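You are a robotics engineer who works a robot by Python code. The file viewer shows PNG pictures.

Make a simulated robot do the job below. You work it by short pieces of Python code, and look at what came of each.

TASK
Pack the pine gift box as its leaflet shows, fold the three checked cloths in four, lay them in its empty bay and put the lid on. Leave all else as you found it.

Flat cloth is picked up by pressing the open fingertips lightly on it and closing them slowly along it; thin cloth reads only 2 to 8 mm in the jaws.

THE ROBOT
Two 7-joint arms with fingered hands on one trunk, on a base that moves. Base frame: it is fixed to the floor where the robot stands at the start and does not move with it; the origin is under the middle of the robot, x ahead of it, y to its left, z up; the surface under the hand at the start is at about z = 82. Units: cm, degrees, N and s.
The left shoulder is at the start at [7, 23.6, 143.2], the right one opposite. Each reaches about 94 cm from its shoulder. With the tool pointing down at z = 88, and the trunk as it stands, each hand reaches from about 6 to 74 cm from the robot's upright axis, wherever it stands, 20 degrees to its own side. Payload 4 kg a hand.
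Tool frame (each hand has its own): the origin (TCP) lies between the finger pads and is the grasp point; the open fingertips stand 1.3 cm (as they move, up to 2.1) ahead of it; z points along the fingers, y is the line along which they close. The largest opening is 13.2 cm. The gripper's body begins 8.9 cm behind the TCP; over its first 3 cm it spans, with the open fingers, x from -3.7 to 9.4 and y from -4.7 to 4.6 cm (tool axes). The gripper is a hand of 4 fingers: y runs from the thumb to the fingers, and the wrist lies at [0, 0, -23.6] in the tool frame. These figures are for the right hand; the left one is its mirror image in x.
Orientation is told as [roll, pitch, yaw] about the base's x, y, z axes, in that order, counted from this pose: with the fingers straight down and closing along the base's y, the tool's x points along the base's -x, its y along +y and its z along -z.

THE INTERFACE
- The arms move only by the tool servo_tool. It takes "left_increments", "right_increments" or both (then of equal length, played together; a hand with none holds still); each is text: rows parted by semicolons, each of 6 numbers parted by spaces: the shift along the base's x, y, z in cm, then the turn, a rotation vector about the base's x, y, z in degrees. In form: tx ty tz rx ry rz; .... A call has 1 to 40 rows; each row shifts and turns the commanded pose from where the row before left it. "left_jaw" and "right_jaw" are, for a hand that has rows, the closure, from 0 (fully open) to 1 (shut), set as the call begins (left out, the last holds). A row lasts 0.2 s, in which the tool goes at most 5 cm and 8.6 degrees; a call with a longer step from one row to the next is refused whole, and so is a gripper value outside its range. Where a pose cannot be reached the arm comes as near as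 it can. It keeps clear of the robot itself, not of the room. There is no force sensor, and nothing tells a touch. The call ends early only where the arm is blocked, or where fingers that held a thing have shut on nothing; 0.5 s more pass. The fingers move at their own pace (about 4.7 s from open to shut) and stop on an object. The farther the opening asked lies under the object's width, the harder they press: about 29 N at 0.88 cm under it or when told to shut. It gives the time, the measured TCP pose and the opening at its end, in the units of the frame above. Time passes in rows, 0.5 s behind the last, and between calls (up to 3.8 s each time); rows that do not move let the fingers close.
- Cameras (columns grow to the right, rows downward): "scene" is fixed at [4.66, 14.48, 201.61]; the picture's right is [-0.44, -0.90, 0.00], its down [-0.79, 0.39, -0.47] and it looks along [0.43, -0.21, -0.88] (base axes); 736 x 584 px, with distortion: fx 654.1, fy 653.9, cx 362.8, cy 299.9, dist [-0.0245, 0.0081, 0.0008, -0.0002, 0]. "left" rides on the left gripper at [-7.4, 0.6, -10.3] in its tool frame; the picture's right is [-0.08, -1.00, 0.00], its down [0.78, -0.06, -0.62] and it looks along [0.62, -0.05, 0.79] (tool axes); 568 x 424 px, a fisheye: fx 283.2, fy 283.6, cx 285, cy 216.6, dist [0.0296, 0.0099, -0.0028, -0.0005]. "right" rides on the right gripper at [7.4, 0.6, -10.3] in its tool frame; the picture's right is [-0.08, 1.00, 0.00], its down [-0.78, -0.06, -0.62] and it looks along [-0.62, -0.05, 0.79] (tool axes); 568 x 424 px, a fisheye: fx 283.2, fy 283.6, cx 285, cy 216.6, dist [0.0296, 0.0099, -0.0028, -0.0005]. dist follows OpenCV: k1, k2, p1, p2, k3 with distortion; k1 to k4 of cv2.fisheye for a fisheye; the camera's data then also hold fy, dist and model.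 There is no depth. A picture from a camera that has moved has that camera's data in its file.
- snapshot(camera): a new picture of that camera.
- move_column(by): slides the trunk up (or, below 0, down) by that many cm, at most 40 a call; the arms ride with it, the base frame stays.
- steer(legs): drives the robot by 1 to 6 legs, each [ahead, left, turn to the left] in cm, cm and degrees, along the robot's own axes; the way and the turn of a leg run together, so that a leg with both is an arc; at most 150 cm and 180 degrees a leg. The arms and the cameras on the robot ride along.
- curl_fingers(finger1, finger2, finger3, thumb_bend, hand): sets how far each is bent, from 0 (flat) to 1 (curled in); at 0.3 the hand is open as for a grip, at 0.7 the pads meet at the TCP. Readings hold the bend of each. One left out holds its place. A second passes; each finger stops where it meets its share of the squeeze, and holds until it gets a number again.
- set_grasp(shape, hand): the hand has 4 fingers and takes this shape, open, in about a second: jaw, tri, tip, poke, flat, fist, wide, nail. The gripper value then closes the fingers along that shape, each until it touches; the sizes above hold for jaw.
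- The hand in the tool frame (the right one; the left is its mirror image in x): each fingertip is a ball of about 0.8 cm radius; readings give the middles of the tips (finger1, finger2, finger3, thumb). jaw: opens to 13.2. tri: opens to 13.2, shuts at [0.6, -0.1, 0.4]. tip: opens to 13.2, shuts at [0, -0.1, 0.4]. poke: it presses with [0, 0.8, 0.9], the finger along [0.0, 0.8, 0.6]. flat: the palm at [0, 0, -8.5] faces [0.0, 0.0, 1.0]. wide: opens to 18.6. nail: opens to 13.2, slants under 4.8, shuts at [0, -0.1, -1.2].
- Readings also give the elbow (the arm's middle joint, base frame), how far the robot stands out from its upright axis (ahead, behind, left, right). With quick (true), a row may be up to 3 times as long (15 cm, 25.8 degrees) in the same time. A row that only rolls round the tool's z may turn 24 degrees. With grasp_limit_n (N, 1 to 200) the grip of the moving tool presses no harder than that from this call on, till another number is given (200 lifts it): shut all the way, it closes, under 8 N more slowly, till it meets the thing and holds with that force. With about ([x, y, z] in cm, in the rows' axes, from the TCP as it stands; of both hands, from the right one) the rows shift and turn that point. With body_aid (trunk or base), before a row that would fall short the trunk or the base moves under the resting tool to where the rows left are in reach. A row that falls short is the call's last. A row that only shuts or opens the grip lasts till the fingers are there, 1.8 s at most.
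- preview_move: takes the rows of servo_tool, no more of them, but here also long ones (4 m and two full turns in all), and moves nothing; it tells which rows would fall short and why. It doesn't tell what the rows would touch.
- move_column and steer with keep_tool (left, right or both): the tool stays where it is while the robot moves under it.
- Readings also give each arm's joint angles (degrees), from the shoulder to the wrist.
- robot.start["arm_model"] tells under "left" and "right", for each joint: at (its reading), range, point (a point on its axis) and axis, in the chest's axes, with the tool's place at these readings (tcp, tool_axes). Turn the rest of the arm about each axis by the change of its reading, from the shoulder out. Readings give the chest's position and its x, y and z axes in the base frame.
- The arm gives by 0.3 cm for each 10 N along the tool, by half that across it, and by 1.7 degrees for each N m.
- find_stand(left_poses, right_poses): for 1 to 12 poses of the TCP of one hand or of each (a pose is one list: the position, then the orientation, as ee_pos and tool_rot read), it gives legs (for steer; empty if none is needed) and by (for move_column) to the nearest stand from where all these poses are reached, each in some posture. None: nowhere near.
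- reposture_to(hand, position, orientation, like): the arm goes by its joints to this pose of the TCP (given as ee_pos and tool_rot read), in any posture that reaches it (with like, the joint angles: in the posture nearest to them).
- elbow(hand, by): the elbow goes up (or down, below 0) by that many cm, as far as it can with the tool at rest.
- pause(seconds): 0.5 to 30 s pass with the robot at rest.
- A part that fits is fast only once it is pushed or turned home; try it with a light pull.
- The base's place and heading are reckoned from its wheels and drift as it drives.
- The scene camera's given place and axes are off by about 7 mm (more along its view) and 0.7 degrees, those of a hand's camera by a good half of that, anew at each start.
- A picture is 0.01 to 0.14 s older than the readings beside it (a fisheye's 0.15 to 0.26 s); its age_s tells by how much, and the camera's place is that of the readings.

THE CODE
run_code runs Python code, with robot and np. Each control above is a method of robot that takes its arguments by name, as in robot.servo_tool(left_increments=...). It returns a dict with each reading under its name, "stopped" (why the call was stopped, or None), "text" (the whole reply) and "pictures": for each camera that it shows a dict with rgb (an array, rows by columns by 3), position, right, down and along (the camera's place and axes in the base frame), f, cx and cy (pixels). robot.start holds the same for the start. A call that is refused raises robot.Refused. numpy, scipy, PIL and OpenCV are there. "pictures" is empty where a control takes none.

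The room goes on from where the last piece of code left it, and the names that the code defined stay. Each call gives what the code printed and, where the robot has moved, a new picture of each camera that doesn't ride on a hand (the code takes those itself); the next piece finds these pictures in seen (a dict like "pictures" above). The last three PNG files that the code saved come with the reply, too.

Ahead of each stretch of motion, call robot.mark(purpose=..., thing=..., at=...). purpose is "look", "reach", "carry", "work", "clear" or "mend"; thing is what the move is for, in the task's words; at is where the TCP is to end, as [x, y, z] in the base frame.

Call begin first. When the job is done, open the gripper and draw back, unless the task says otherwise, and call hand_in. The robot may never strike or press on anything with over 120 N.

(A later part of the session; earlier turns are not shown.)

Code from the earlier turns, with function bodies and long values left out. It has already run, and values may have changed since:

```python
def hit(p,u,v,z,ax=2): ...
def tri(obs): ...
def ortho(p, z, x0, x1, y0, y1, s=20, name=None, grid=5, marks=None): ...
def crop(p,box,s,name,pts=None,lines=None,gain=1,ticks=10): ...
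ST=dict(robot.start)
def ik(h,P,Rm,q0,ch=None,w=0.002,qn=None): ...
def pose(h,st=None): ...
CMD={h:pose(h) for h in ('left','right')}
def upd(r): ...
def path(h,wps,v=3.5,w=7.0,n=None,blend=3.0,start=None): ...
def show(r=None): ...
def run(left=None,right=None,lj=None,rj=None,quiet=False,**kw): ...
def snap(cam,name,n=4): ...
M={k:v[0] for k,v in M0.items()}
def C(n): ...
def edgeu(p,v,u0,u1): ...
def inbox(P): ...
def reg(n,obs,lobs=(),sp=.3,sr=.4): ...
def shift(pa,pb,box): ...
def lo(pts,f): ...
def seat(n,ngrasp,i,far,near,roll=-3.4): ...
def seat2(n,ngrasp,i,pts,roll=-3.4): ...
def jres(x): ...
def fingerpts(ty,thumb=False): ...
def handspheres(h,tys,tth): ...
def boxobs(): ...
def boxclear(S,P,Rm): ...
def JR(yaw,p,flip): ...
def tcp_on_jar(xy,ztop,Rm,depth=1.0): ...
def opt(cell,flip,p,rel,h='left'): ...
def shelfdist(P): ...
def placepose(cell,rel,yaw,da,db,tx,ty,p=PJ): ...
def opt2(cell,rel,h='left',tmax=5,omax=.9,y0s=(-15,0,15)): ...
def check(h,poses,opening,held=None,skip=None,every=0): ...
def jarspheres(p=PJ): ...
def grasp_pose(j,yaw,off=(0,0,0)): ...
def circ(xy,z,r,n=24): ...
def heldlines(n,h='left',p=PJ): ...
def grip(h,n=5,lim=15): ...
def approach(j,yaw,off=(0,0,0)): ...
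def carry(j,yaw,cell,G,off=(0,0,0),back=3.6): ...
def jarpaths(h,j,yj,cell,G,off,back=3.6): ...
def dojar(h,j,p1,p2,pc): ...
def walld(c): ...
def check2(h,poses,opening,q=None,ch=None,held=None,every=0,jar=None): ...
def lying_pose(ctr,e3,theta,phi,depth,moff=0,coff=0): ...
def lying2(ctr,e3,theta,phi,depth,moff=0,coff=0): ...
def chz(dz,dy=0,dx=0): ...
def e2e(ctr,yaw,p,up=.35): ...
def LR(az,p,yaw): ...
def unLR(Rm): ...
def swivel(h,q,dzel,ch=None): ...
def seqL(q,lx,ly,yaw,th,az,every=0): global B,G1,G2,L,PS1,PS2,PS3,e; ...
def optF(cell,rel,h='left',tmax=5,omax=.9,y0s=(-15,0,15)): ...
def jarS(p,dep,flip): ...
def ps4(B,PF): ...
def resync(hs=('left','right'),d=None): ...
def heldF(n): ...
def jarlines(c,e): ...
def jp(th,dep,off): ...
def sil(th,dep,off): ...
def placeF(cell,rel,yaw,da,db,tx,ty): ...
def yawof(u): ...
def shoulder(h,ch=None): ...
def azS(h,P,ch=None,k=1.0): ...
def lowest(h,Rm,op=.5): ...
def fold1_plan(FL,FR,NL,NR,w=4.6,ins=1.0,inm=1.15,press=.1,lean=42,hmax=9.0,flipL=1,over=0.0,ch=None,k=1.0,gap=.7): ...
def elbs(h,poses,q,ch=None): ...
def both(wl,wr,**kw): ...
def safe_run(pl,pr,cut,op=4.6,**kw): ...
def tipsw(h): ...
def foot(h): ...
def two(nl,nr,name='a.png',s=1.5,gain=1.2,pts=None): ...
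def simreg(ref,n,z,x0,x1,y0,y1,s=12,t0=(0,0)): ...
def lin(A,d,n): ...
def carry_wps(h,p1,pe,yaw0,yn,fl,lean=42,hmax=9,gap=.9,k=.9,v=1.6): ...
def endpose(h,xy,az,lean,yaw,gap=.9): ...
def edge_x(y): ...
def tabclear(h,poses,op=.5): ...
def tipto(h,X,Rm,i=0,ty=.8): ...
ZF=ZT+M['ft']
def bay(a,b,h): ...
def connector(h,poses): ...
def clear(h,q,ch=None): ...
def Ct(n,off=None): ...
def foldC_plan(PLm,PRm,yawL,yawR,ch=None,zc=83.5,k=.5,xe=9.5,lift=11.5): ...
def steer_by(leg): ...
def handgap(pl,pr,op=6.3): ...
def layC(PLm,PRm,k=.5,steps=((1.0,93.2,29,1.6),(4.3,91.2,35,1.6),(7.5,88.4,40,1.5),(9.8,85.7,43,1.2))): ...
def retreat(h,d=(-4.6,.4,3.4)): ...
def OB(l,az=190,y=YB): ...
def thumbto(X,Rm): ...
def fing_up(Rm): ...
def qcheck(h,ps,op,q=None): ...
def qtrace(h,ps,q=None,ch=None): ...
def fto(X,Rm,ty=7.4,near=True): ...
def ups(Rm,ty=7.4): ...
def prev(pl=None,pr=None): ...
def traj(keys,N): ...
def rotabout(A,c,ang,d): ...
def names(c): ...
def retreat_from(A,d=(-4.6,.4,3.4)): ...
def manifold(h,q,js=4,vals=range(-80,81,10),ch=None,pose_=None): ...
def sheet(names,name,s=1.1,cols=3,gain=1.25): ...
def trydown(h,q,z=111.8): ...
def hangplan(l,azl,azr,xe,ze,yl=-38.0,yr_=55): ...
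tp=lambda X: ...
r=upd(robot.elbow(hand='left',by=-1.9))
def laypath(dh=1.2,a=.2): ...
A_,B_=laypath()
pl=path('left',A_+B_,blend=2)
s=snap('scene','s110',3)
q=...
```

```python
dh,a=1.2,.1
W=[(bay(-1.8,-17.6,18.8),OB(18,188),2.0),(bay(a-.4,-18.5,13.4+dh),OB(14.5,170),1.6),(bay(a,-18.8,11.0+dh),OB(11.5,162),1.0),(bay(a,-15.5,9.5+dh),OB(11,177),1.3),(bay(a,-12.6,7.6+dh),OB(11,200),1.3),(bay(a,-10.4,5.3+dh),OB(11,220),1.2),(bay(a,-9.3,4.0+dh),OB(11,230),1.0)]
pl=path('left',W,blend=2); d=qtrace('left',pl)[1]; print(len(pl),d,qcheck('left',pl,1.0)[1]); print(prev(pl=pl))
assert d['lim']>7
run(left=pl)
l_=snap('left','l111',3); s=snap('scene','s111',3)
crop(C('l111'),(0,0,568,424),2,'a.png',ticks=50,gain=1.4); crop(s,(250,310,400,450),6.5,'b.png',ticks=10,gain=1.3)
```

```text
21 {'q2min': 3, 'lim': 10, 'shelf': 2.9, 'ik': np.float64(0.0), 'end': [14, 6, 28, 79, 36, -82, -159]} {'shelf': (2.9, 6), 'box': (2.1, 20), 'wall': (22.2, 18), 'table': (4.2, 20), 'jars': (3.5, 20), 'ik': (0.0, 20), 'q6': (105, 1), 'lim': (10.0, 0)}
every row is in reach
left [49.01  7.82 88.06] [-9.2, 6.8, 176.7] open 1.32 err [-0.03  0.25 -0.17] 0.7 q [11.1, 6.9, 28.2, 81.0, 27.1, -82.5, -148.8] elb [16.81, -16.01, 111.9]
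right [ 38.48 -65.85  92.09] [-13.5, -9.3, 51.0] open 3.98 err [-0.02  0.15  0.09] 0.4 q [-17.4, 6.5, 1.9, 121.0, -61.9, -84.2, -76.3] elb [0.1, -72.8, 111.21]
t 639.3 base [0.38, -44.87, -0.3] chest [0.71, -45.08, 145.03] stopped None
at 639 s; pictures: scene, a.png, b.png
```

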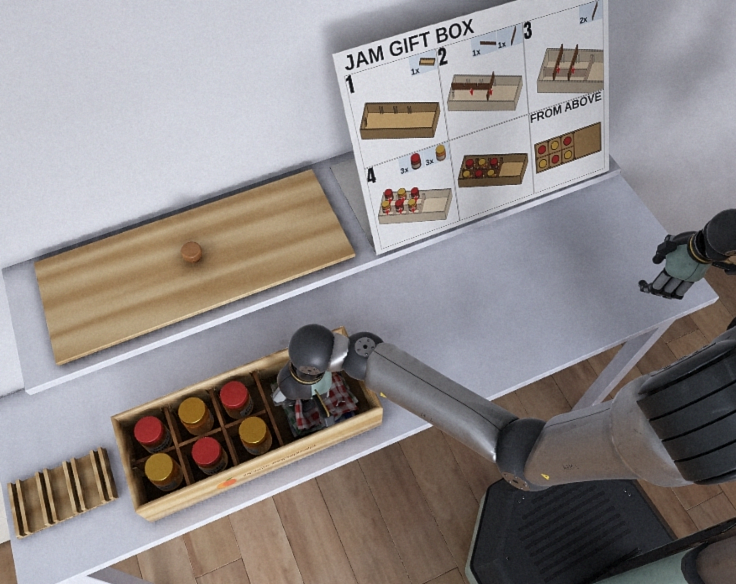

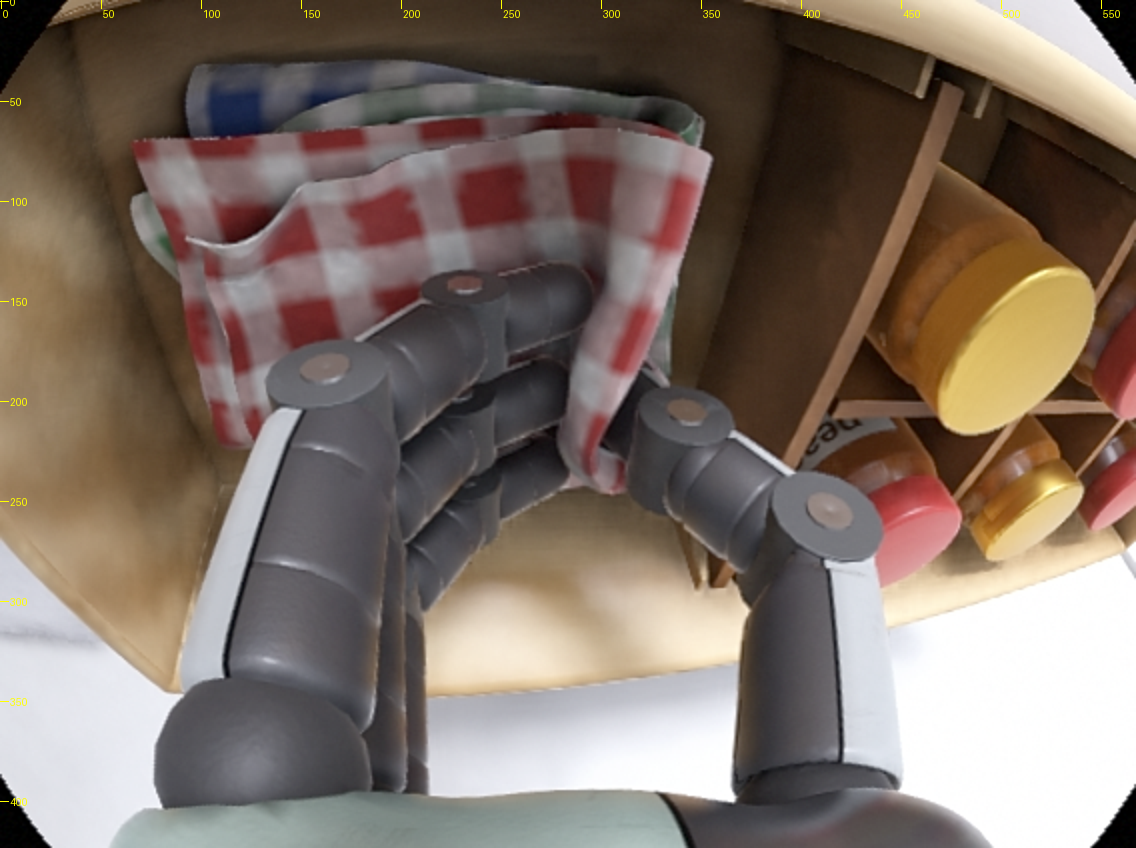

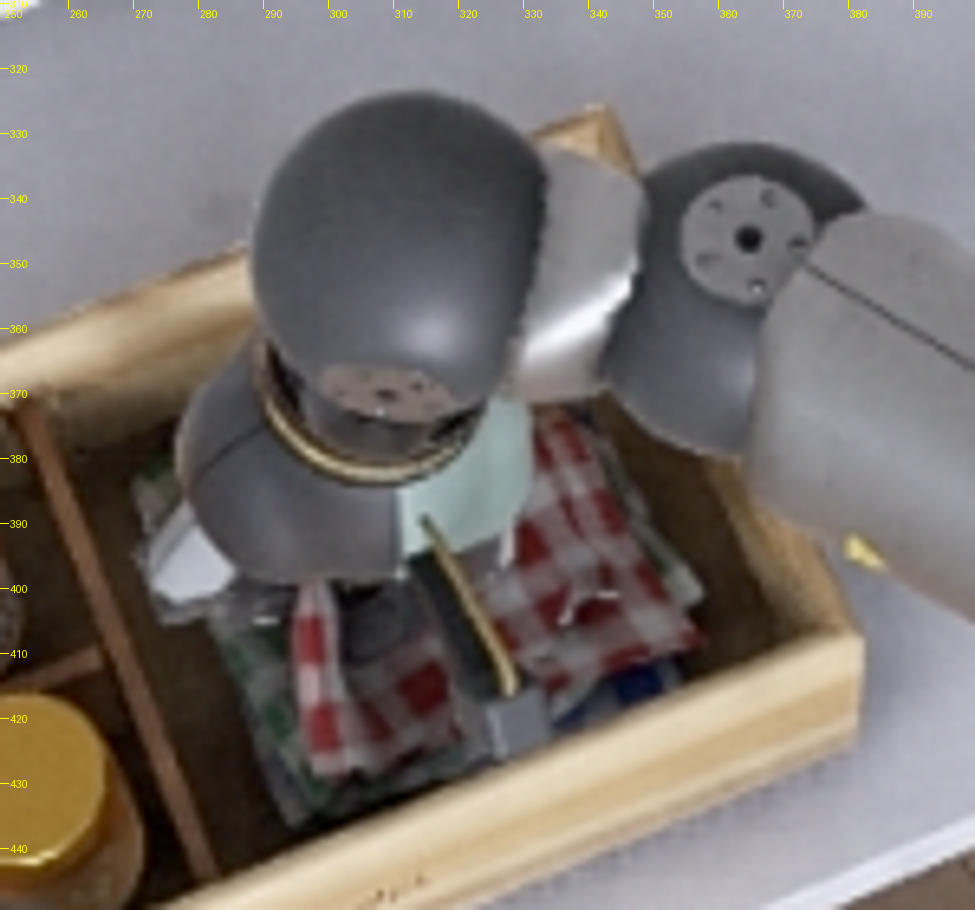

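```python
P0_,R0_=CMD['left']
pl=path('left',[(bay(a,-9.0,4.8),OB(11.5,232),.12)],blend=2); print(len(pl))
robot.mark(purpose='clear',thing='red checked cloth',at=[float(v) for v in bay(-.6,-12,11.5)])
run(left=pl,lj=.76,quiet=True)
pl=path('left',[(bay(a,-9.2,7.5),OB(11.5,228),1.2),(bay(-.7,-11.5,11.5),OB(12,205),1.6)],blend=2); print(qtrace('left',pl)[1],qcheck('left',pl,3.2)[1])
run(left=pl)
l_=snap('left','l112',4); s=snap('scene','s112',4)
crop(C('l112'),(60,0,480,300),2.7,'a.png',ticks=20,gain=1.4); crop(s,(250,330,400,460),6.5,'b.png',ticks=10,gain=1.3)
```

```text
7
{'q2min': 6, 'lim': 21, 'shelf': 3.4, 'ik': np.float64(0.0), 'end': [9, 6, 29, 95, 28, -94, -150]} {'shelf': (3.4, 2), 'box': (1.3, 0), 'wall': (22.2, 0), 'table': (3.9, 0), 'jars': (3.3, 0), 'ik': (0.0, 7), 'q6': (94, 7), 'lim': (21.4, 7)}
left [48.09  5.66 94.43] [-6.3, 10.4, 176.7] open 3.08 err [-0.03  0.24 -0.1 ] 0.8 q [7.9, 6.0, 28.7, 95.5, 26.9, -93.5, -148.4] elb [15.0, -16.49, 111.38]
right [ 38.48 -65.85  92.09] [-13.5, -9.3, 51.0] open 3.98 err [-0.02  0.15  0.09] 0.4 q [-17.4, 6.5, 1.9, 121.0, -61.9, -84.2, -76.3] elb [0.1, -72.8, 111.21]
t 643.4 base [0.38, -44.87, -0.3] chest [0.69, -45.09, 145.03] stopped None
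at 643 s; pictures: scene, a.png, b.png
```

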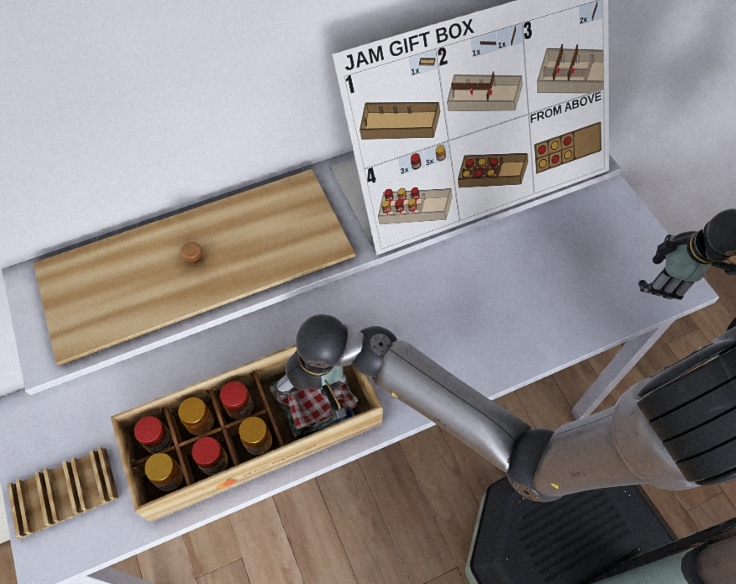

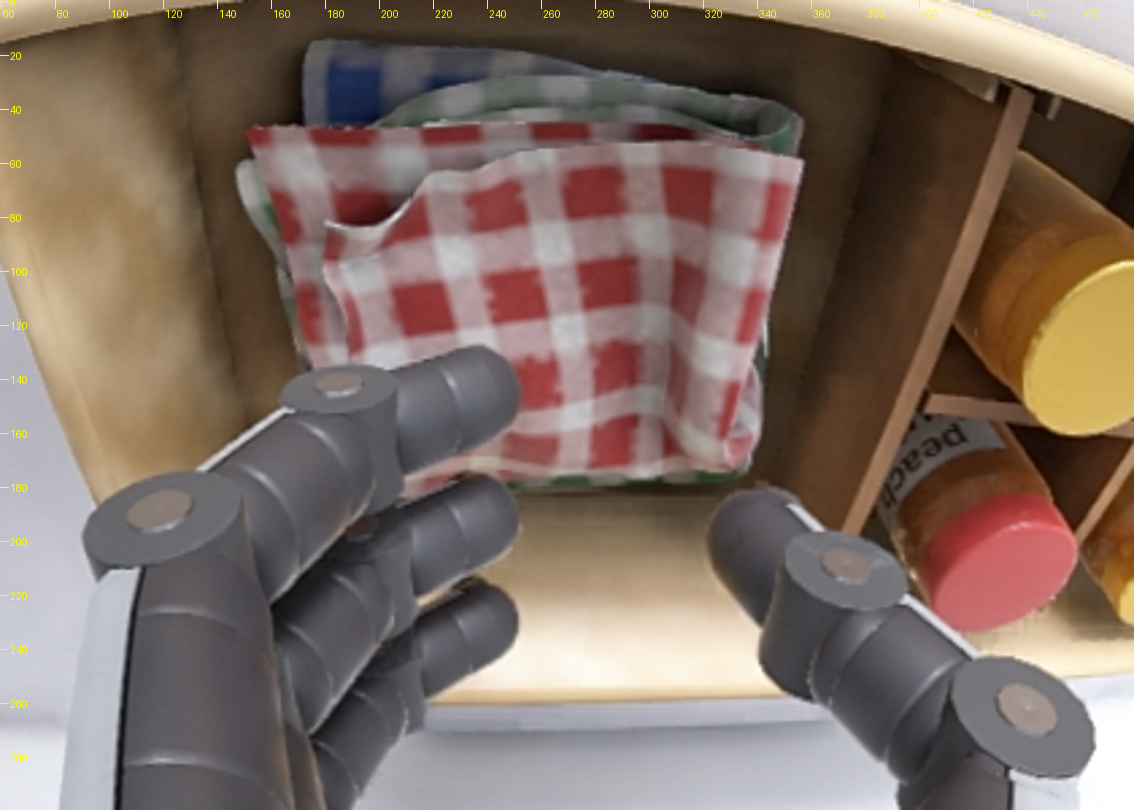

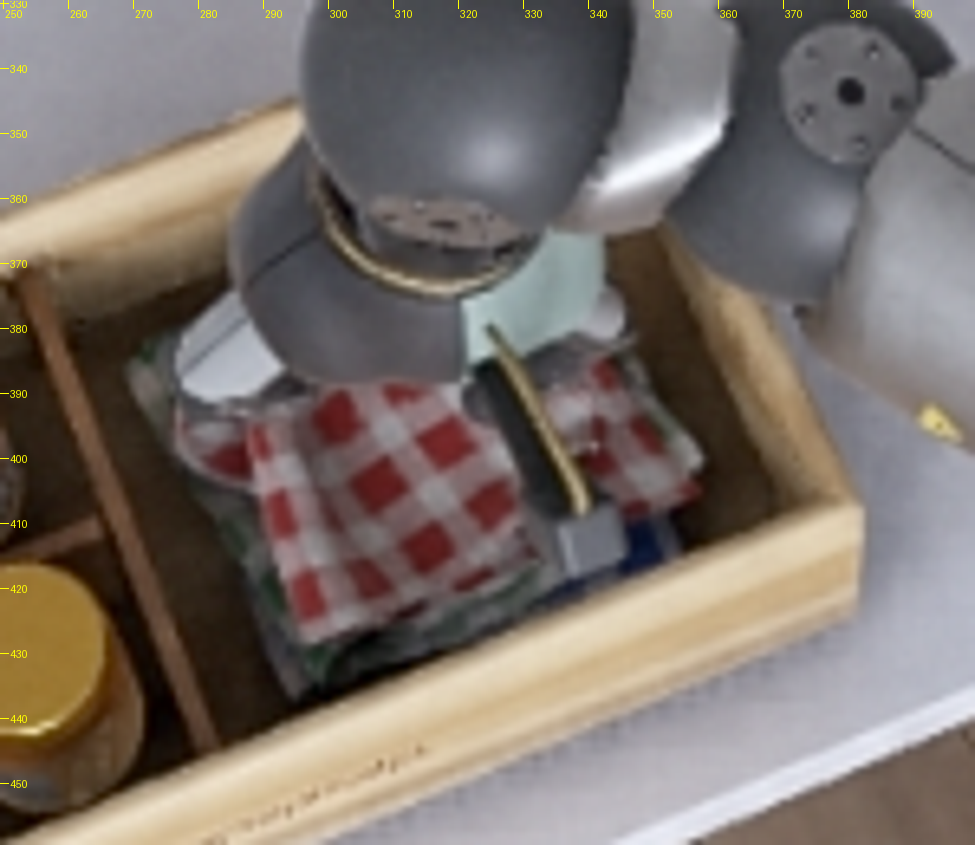

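```python
l_=snap('left','l112',8); s=snap('scene','s112',8)
crop(C('l112'),(270,90,370,200),9,'a.png',ticks=10,gain=1.3); crop(s,(262,370,322,440),14,'b.png',ticks=10,gain=1.4)
for n,a_,b_ in (('crease near',(356,58),(296.5,427.5)),('crease far',(331,170),(287.5,393)),('BR',(151,46),(357,405))):
    X,e=tri([(C('l112'),*a_),(C('s112'),*b_)]); print(n,X.round(1),e,'h',round(X[2]-ZF,1))
```

```text
crease near [43.8  9.8 87.7] [0.05, 0.05] h 4.7
crease far [49.5  8.7 90.7] [0.18, 0.18] h 7.6
BR [43.6 -2.2 84.9] [0.02, 0.02] h 1.9
at 643 s; pictures: a.png, b.png
```

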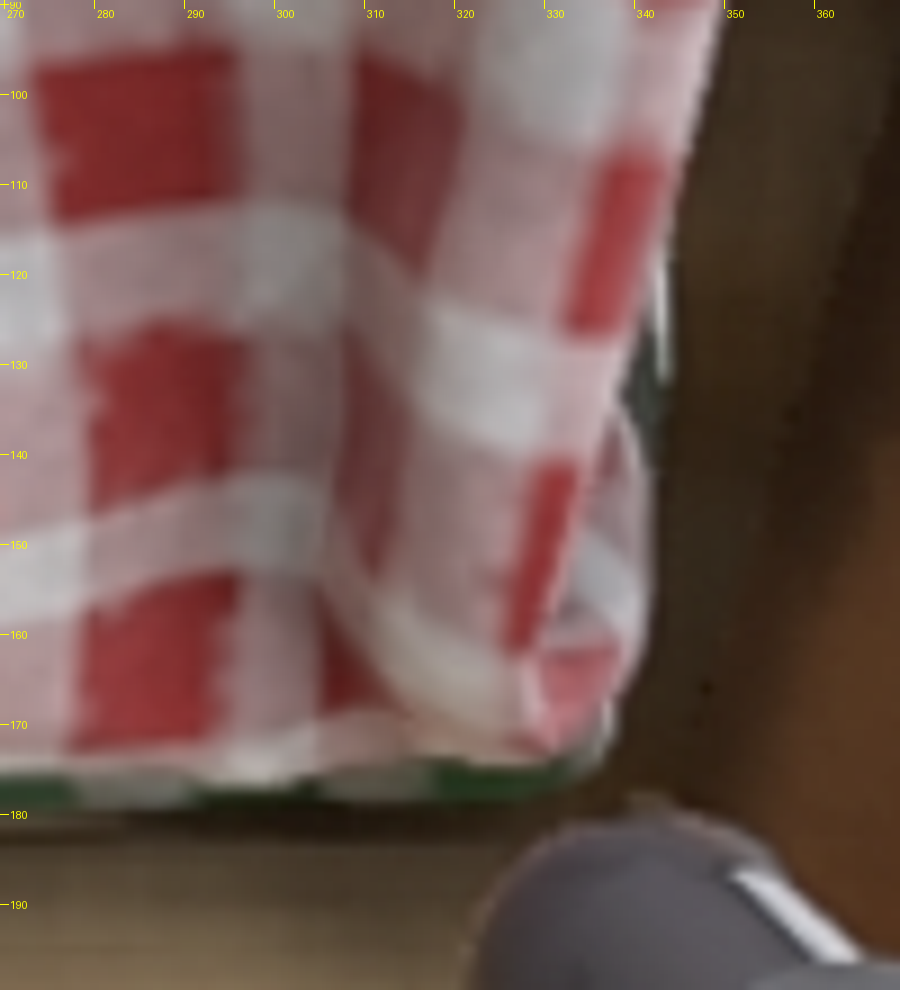

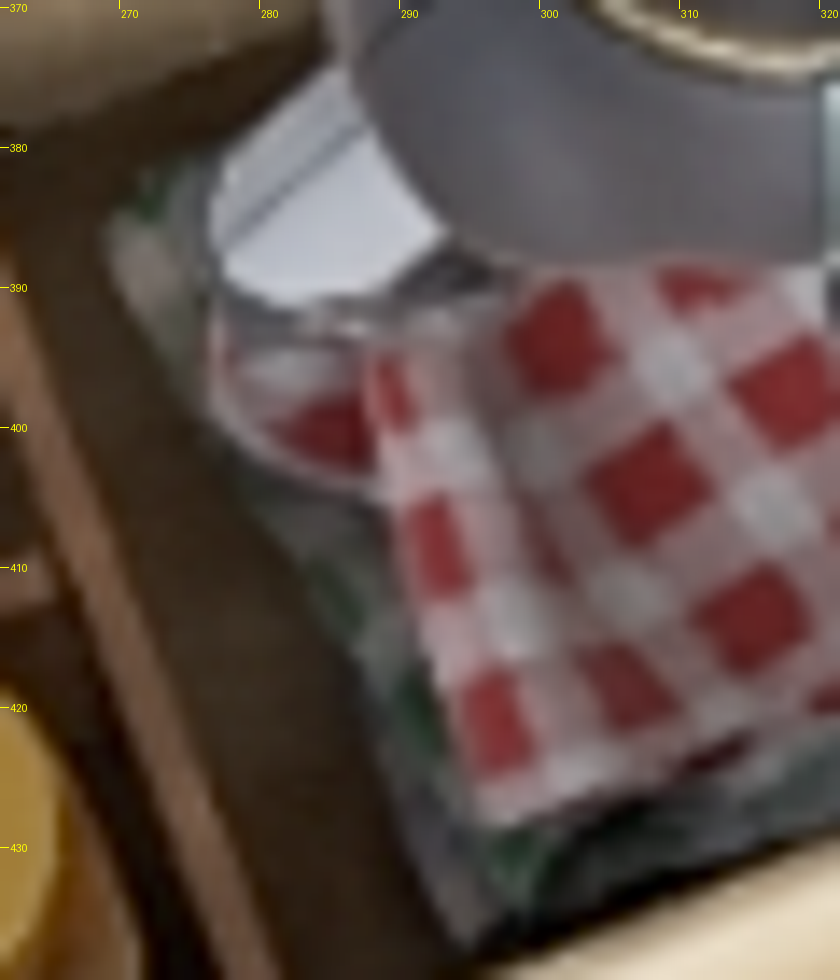

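```python
pl=path('left',[(bay(-1.0,-4.5,11.5),OB(13,195),2.0)],blend=2); d=qtrace('left',pl)[1]; print(d,qcheck('left',pl,3.2)[1])
assert d['lim']>7 and d['shelf']>2.5
robot.mark(purpose='look',thing='red checked cloth: its rolled corner',at=[float(v) for v in pl[-1][0]])
run(left=pl)
l_=snap('left','l113',8); s=snap('scene','s113',8)
crop(C('l113'),(60,20,330,220),4.2,'a.png',ticks=10,gain=1.4); crop(s,(250,330,400,460),6.5,'b.png',ticks=10,gain=1.3)
```

```text
{'q2min': 6, 'lim': 14, 'shelf': 5.2, 'ik': np.float64(0.0), 'end': [17, 8, 42, 85, 21, -91, -158]} {'shelf': (5.2, 0), 'box': (4.8, 4), 'wall': (23.1, 0), 'table': (10.4, 0), 'jars': (3.4, 5), 'ik': (0.0, 5), 'q6': (93, 2), 'lim': (14.4, 5)}
left [48.17 12.68 94.43] [-4.5, 12.1, 176.5] open 3.08 err [-0.05  0.25 -0.1 ] 0.5 q [15.8, 7.6, 42.1, 86.5, 20.2, -91.6, -156.0] elb [19.0, -14.98, 112.81]
right [ 38.48 -65.83  92.1 ] [-13.5, -9.3, 51.0] open 3.98 err [-0.02  0.17  0.1 ] 0.4 q [-17.4, 6.5, 1.9, 121.0, -61.9, -84.2, -76.3] elb [0.1, -72.8, 111.21]
t 645.0 base [0.38, -44.87, -0.3] chest [0.72, -45.06, 145.03] stopped None
at 645 s; pictures: scene, a.png, b.png
```

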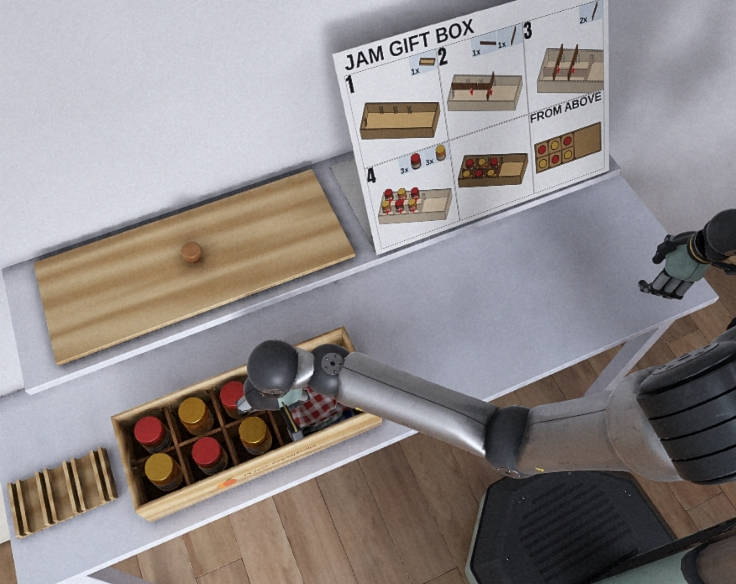

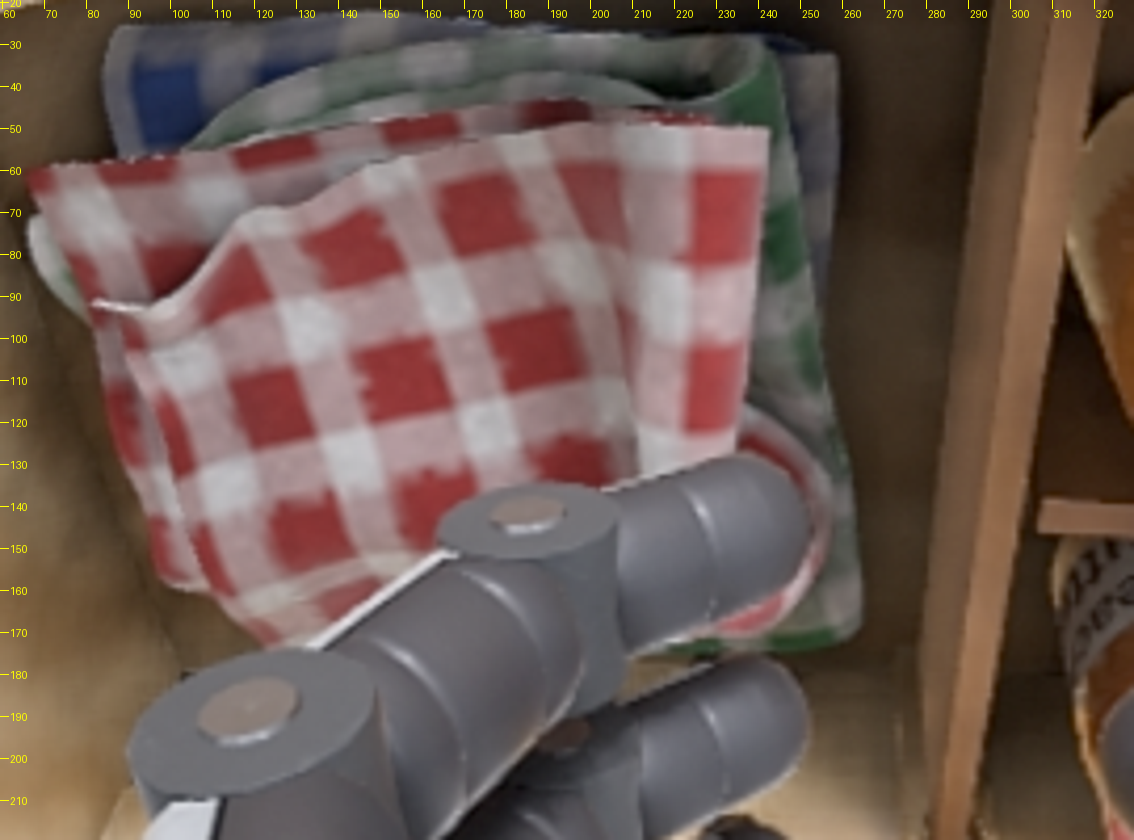

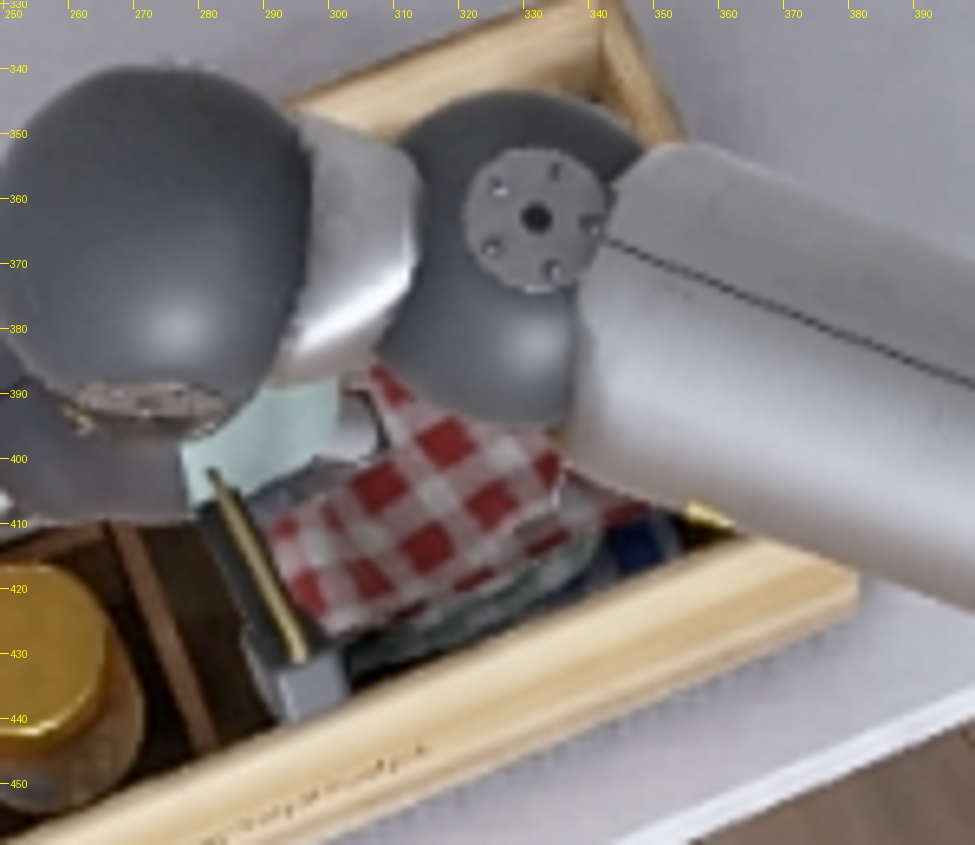

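```python
def ab(X): v=inbox(X); return np.array([v[0],v[1],v[2]-M['ft']]).round(1)
for n,a_,b_ in (('crease near',(356,58),(242,50)),('ridge2 near',(343,106),(237,102)),('ridge2 far',(339,127),(235,123)),('flap left',(341,150),(257,141)),('flap red',(337,163),(247,160)),('kink',(329,172),(232,171)),('green FL',(336,175),(264,169)),('BR',(151,46),(66,60)),('A',(180,82),(82,92)),('white mid',(269,123),(178,122)),('green NL',(357,46),(244,33))):
    X,e=tri([(C('l112'),*a_),(C('l113'),*b_)]); print(n,ab(X),e)
ortho(C('l112'),ZF+3.5,39,59,-6,16,s=45,name='a.png',grid=2)
```

```text
crease near [-4.8 -6.8  3.3] [0.03, 0.03]
ridge2 near [-1.6 -7.1  3.7] [0.01, 0.01]
ridge2 far [-0.3 -7.2  4.2] [0.05, 0.05]
flap left [ 2.9 -5.7  2. ] [0.23, 0.23]
flap red [ 3.2 -6.4  3.7] [0.04, 0.04]
kink [ 2.9 -7.4  5.1] [0.0, 0.0]
green FL [ 6.7 -5.   0.8] [0.14, 0.14]
BR [ -4.7 -19.5   1.5] [0.0, 0.0]
A [ -3.  -17.2   4. ] [0.04, 0.04]
white mid [  1.  -11.6   1.9] [0.05, 0.05]
green NL [-5.6 -6.7  2.8] [0.15, 0.15]
at 645 s; pictures: a.png
```

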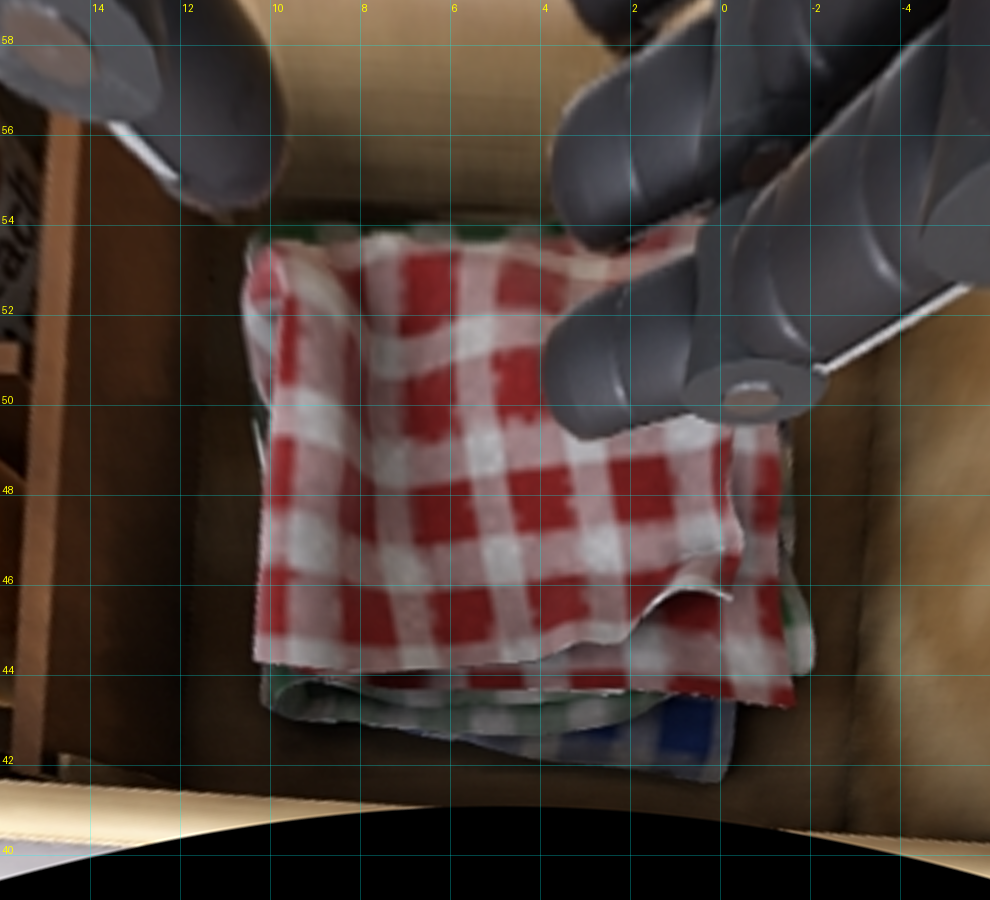

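```python
for u,v in ((236,116),(245,122),(252,130)): print(ab(hit(C('l113'),u,v,ZF+2.0)),end=' ')
print()
for az_,l_e in ((215,10),(230,12),(240,15)):
    pl=path('left',[(bay(-.4,-8.5,8.5),OB(l_e,az_),1.8),(bay(-.3,-8.8,4.0),OB(l_e,az_),1.0)],blend=2); print(az_,l_e,qtrace('left',pl)[1],qcheck('left',pl,3.1)[1])
    print([ab(pl[-1][0]+[-.03,.25,-.15]+pl[-1][1]@t) for t in np.array(ST['left_fingertips'])])
```

```text
[ 0.5 -7.3  2. ] [ 1.  -6.6  2. ] [ 1.7 -6.1  2. ] 
215 10 {'q2min': 5, 'lim': 16, 'shelf': 3.9, 'ik': np.float64(0.0), 'end': [13, 5, 34, 78, 22, -82, -150]} {'shelf': (3.9, 4), 'box': (0.5, 8), 'wall': (22.7, 5), 'table': (2.9, 9), 'jars': (2.0, 9), 'ik': (0.0, 9), 'q6': (91, 1), 'lim': (16.2, 0)}
[array([ -2.6, -10.9,   2.8]), array([ -0.3, -10.9,   3.1]), array([  2. , -10.8,   3.4]), array([-0.3, -6.1,  3.8])]
230 12 {'q2min': 6, 'lim': 16, 'shelf': 3.7, 'ik': np.float64(0.0), 'end': [11, 6, 30, 79, 24, -80, -148]} {'shelf': (3.7, 4), 'box': (0.7, 8), 'wall': (22.7, 4), 'table': (2.8, 9), 'jars': (2.3, 9), 'ik': (0.0, 9), 'q6': (91, 0), 'lim': (16.4, 0)}
[array([ -2.6, -10.8,   2.7]), array([ -0.3, -10.9,   2.9]), array([  2. , -10.8,   3.2]), array([-0.3, -6.1,  4. ])]
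240 15 {'q2min': 8, 'lim': 17, 'shelf': 3.5, 'ik': np.float64(0.0), 'end': [9, 8, 25, 80, 26, -78, -145]} {'shelf': (3.5, 4), 'box': (0.9, 8), 'wall': (22.6, 8), 'table': (2.7, 9), 'jars': (2.7, 9), 'ik': (0.0, 9), 'q6': (91, 0), 'lim': (16.5, 0)}
[array([ -2.6, -10.8,   2.6]), array([ -0.3, -10.8,   2.8]), array([  2. , -10.7,   3.1]), array([-0.3, -6.1,  4.1])]
at 645 s; pictures: none, as the robot has not moved
```

```python
pl=path('left',[(bay(-.4,-8.6,8.5),OB(10,220),1.8),(bay(-.3,-8.9,3.9),OB(10,220),1.0)],blend=2); d=qtrace('left',pl)[1]; print(d,qcheck('left',pl,3.1)[1])
robot.mark(purpose='mend',thing='red checked cloth: open its rolled corner',at=[float(v) for v in pl[-1][0]])
run(left=pl); print([ab(t) for t in tipsw('left')])
l_=snap('left','l114',5); crop(C('l114'),(140,30,440,300),3.6,'a.png',ticks=20,gain=1.5)
```

```text
{'q2min': 6, 'lim': 16, 'shelf': 3.7, 'ik': np.float64(0.0), 'end': [13, 6, 33, 78, 23, -82, -149]} {'shelf': (3.7, 4), 'box': (0.6, 8), 'wall': (22.7, 5), 'table': (2.8, 9), 'jars': (2.1, 9), 'ik': (0.0, 9), 'q6': (91, 1), 'lim': (16.3, 0)}
left [48.65  8.23 86.8 ] [-7.2, 7.4, 176.6] open 3.08 err [-0.02  0.23 -0.13] 0.5 q [11.9, 5.8, 33.1, 79.2, 21.0, -81.4, -147.5] elb [17.19, -16.41, 111.99]
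right [ 38.49 -65.84  92.1 ] [-13.5, -9.3, 51.0] open 3.98 err [-0.01  0.16  0.1 ] 0.4 q [-17.4, 6.5, 1.9, 121.0, -61.9, -84.2, -76.3] elb [0.1, -72.8, 111.21]
t 647.3 base [0.38, -44.87, -0.3] chest [0.72, -45.07, 145.03] stopped None
[array([ -2.5, -11. ,   2.7]), array([ -0.2, -11. ,   2.9]), array([  2. , -10.9,   3.2]), array([-0.3, -6.2,  3.8])]
at 647 s; pictures: scene, a.png
```

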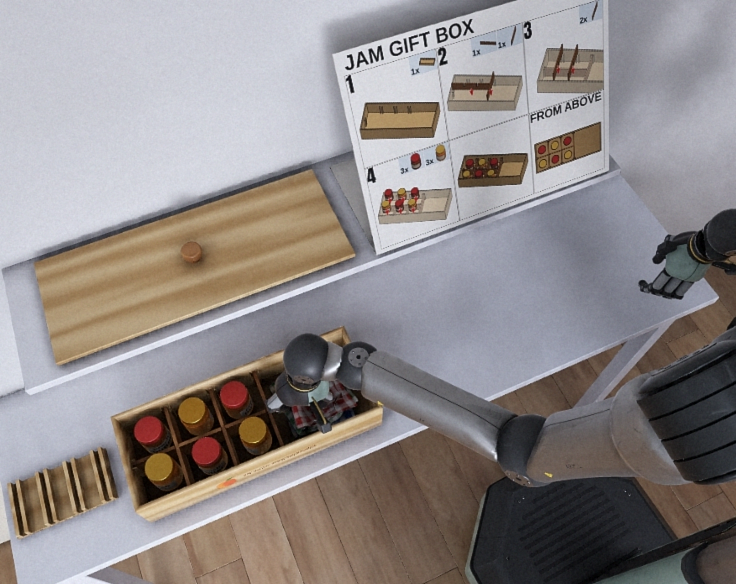

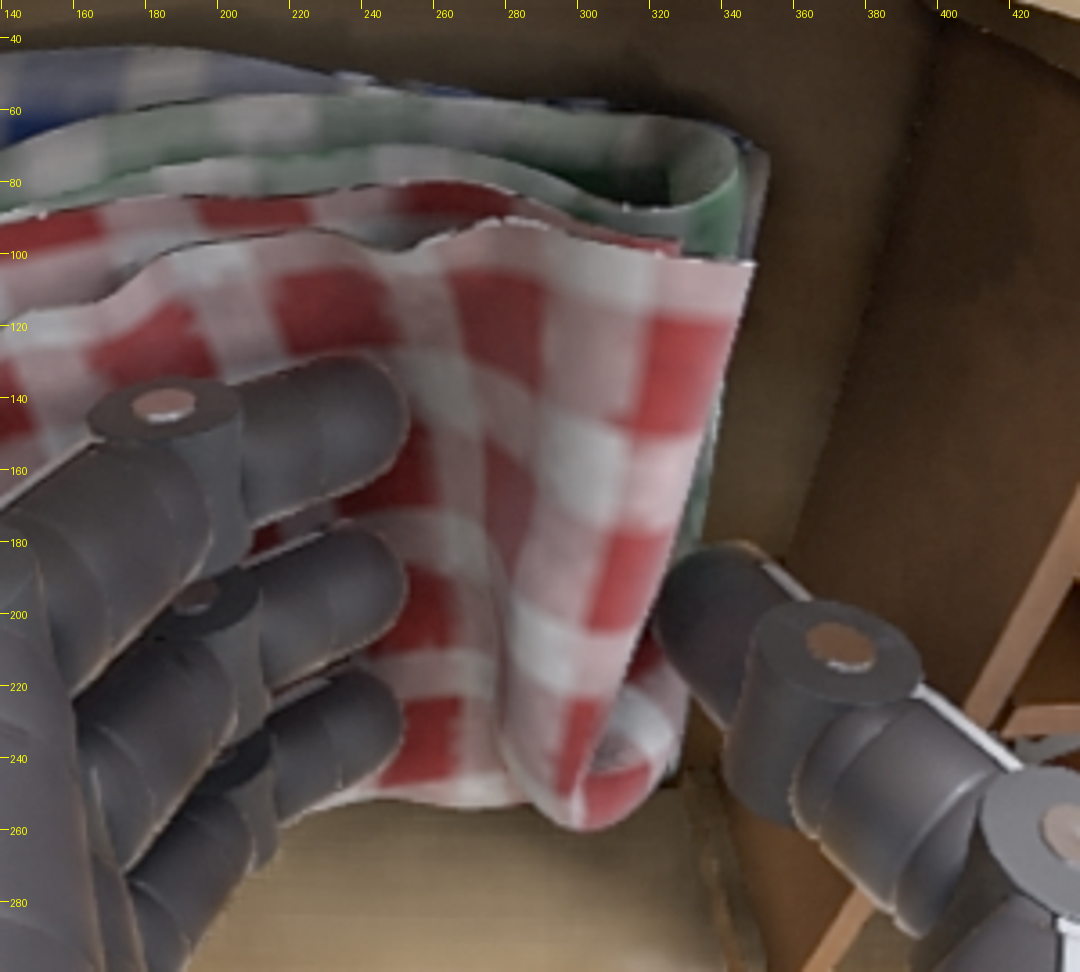

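```python
run(left=path('left',[(bay(-.3,-8.9,3.72),OB(9,212),.3)],blend=1.5),quiet=True)
upd(robot.curl_fingers(finger2=.76,thumb_bend=.71,hand='left')); show(); print(ST['left_fingertips'],[ab(t) for t in tipsw('left')])
l_=snap('left','l115',5); crop(C('l115'),(140,30,440,300),3.6,'a.png',ticks=20,gain=1.5)
```

```text
left [48.65  8.25 86.61] [-5.7, 7.5, 176.8] open 2.66 err [-0.02  0.25 -0.14] 0.7 q [13.0, 5.5, 35.0, 78.3, 19.9, -82.0, -148.2] elb [17.68, -16.51, 112.09]
right [ 38.49 -65.84  92.1 ] [-13.5, -9.3, 51.0] open 3.98 err [-0.01  0.16  0.1 ] 0.4 q [-17.4, 6.5, 1.9, 121.0, -61.9, -84.2, -76.3] elb [0.1, -72.8, 111.21]
t 649.6 base [0.38, -44.87, -0.3] chest [0.71, -45.08, 145.03] stopped None
[[-2.31, 2.41, 0.47], [0.0, 0.72, 0.07], [2.27, 2.3, 0.55], [0.01, -1.11, 0.39]] [array([ -2.5, -11. ,   2.6]), array([-0.3, -9.4,  3.4]), array([  2. , -10.9,   3.1]), array([-0.3, -7.5,  3.3])]
at 650 s; pictures: scene, a.png
```

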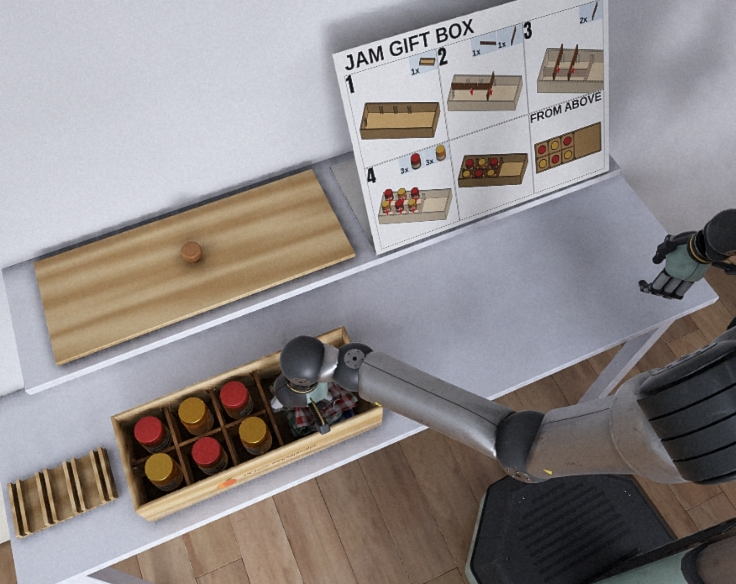

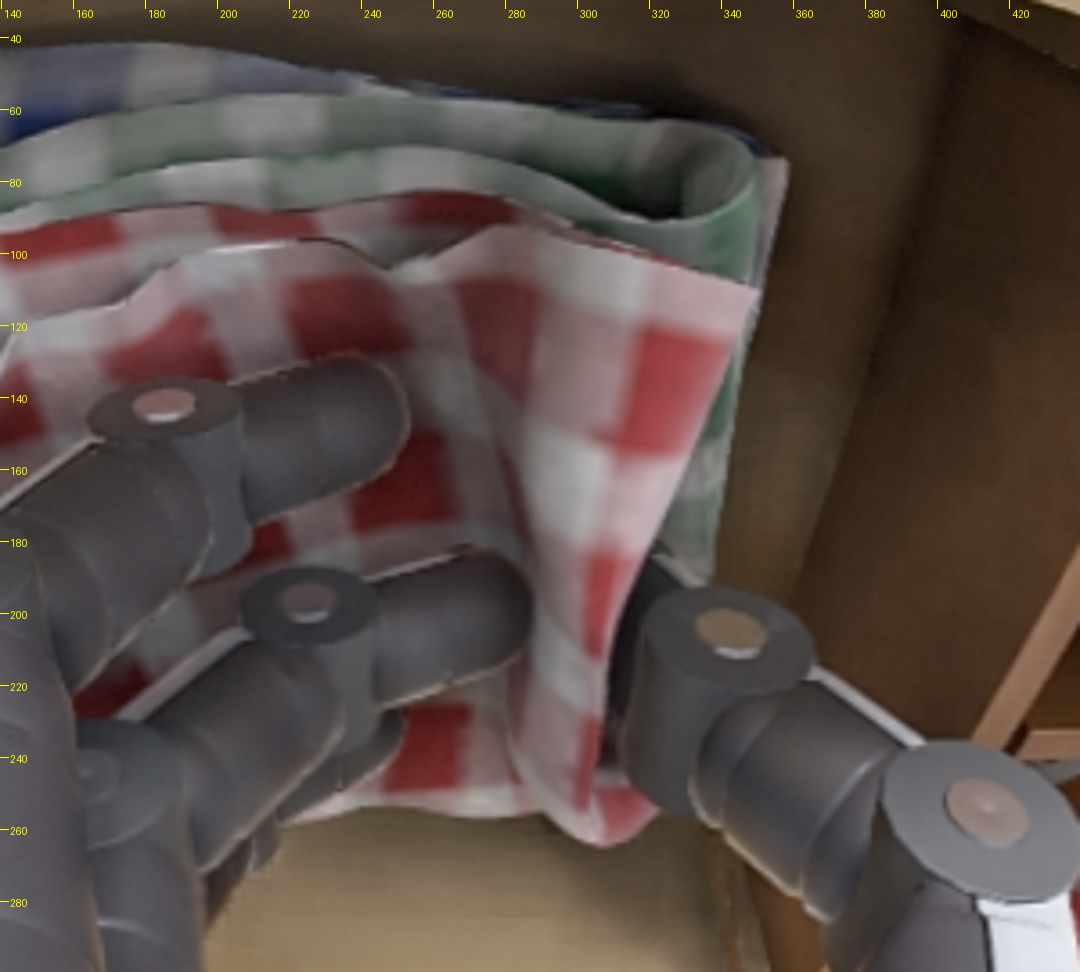

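```python
pl=path('left',[(bay(-.2,-9.7,6.0),OB(9,200),.9),(bay(0,-11.8,8.6),OB(10,185),1.2)],blend=2); d=qtrace('left',pl)[1]; print(d,qcheck('left',pl,3.1)[1])
run(left=pl); print(ST['left_fingertips'])
l_=snap('left','l116',3); s=snap('scene','s116',5); crop(C('l116'),(100,0,440,320),3.2,'a.png',ticks=20,gain=1.5); crop(s,(250,330,400,460),6.5,'b.png',ticks=10,gain=1.3)
```

```text
{'q2min': 3, 'lim': 23, 'shelf': 4.2, 'ik': np.float64(0.0), 'end': [12, 3, 35, 88, 20, -92, -149]} {'shelf': (4.2, 4), 'box': (0.6, 0), 'wall': (22.4, 7), 'table': (2.9, 0), 'jars': (1.9, 0), 'ik': (0.0, 7), 'q6': (92, 7), 'lim': (23.2, 3)}
left [48.75  5.28 91.5 ] [-1.8, 10.0, 176.9] open 2.71 err [-0.05  0.2  -0.13] 0.5 q [11.8, 3.1, 35.2, 89.1, 19.5, -91.5, -147.7] elb [17.12, -17.99, 111.7]
right [ 38.48 -65.84  92.1 ] [-13.5, -9.3, 51.0] open 3.98 err [-0.02  0.16  0.1 ] 0.4 q [-17.4, 6.5, 1.9, 121.0, -61.9, -84.2, -76.3] elb [0.1, -72.8, 111.21]
t 656.3 base [0.38, -44.87, -0.3] chest [0.7, -45.08, 145.03] stopped None
[[-2.31, 2.41, 0.47], [0.03, 0.6, 0.12], [2.27, 2.3, 0.55], [0.01, -1.11, 0.39]]
at 656 s; pictures: scene, a.png, b.png
```

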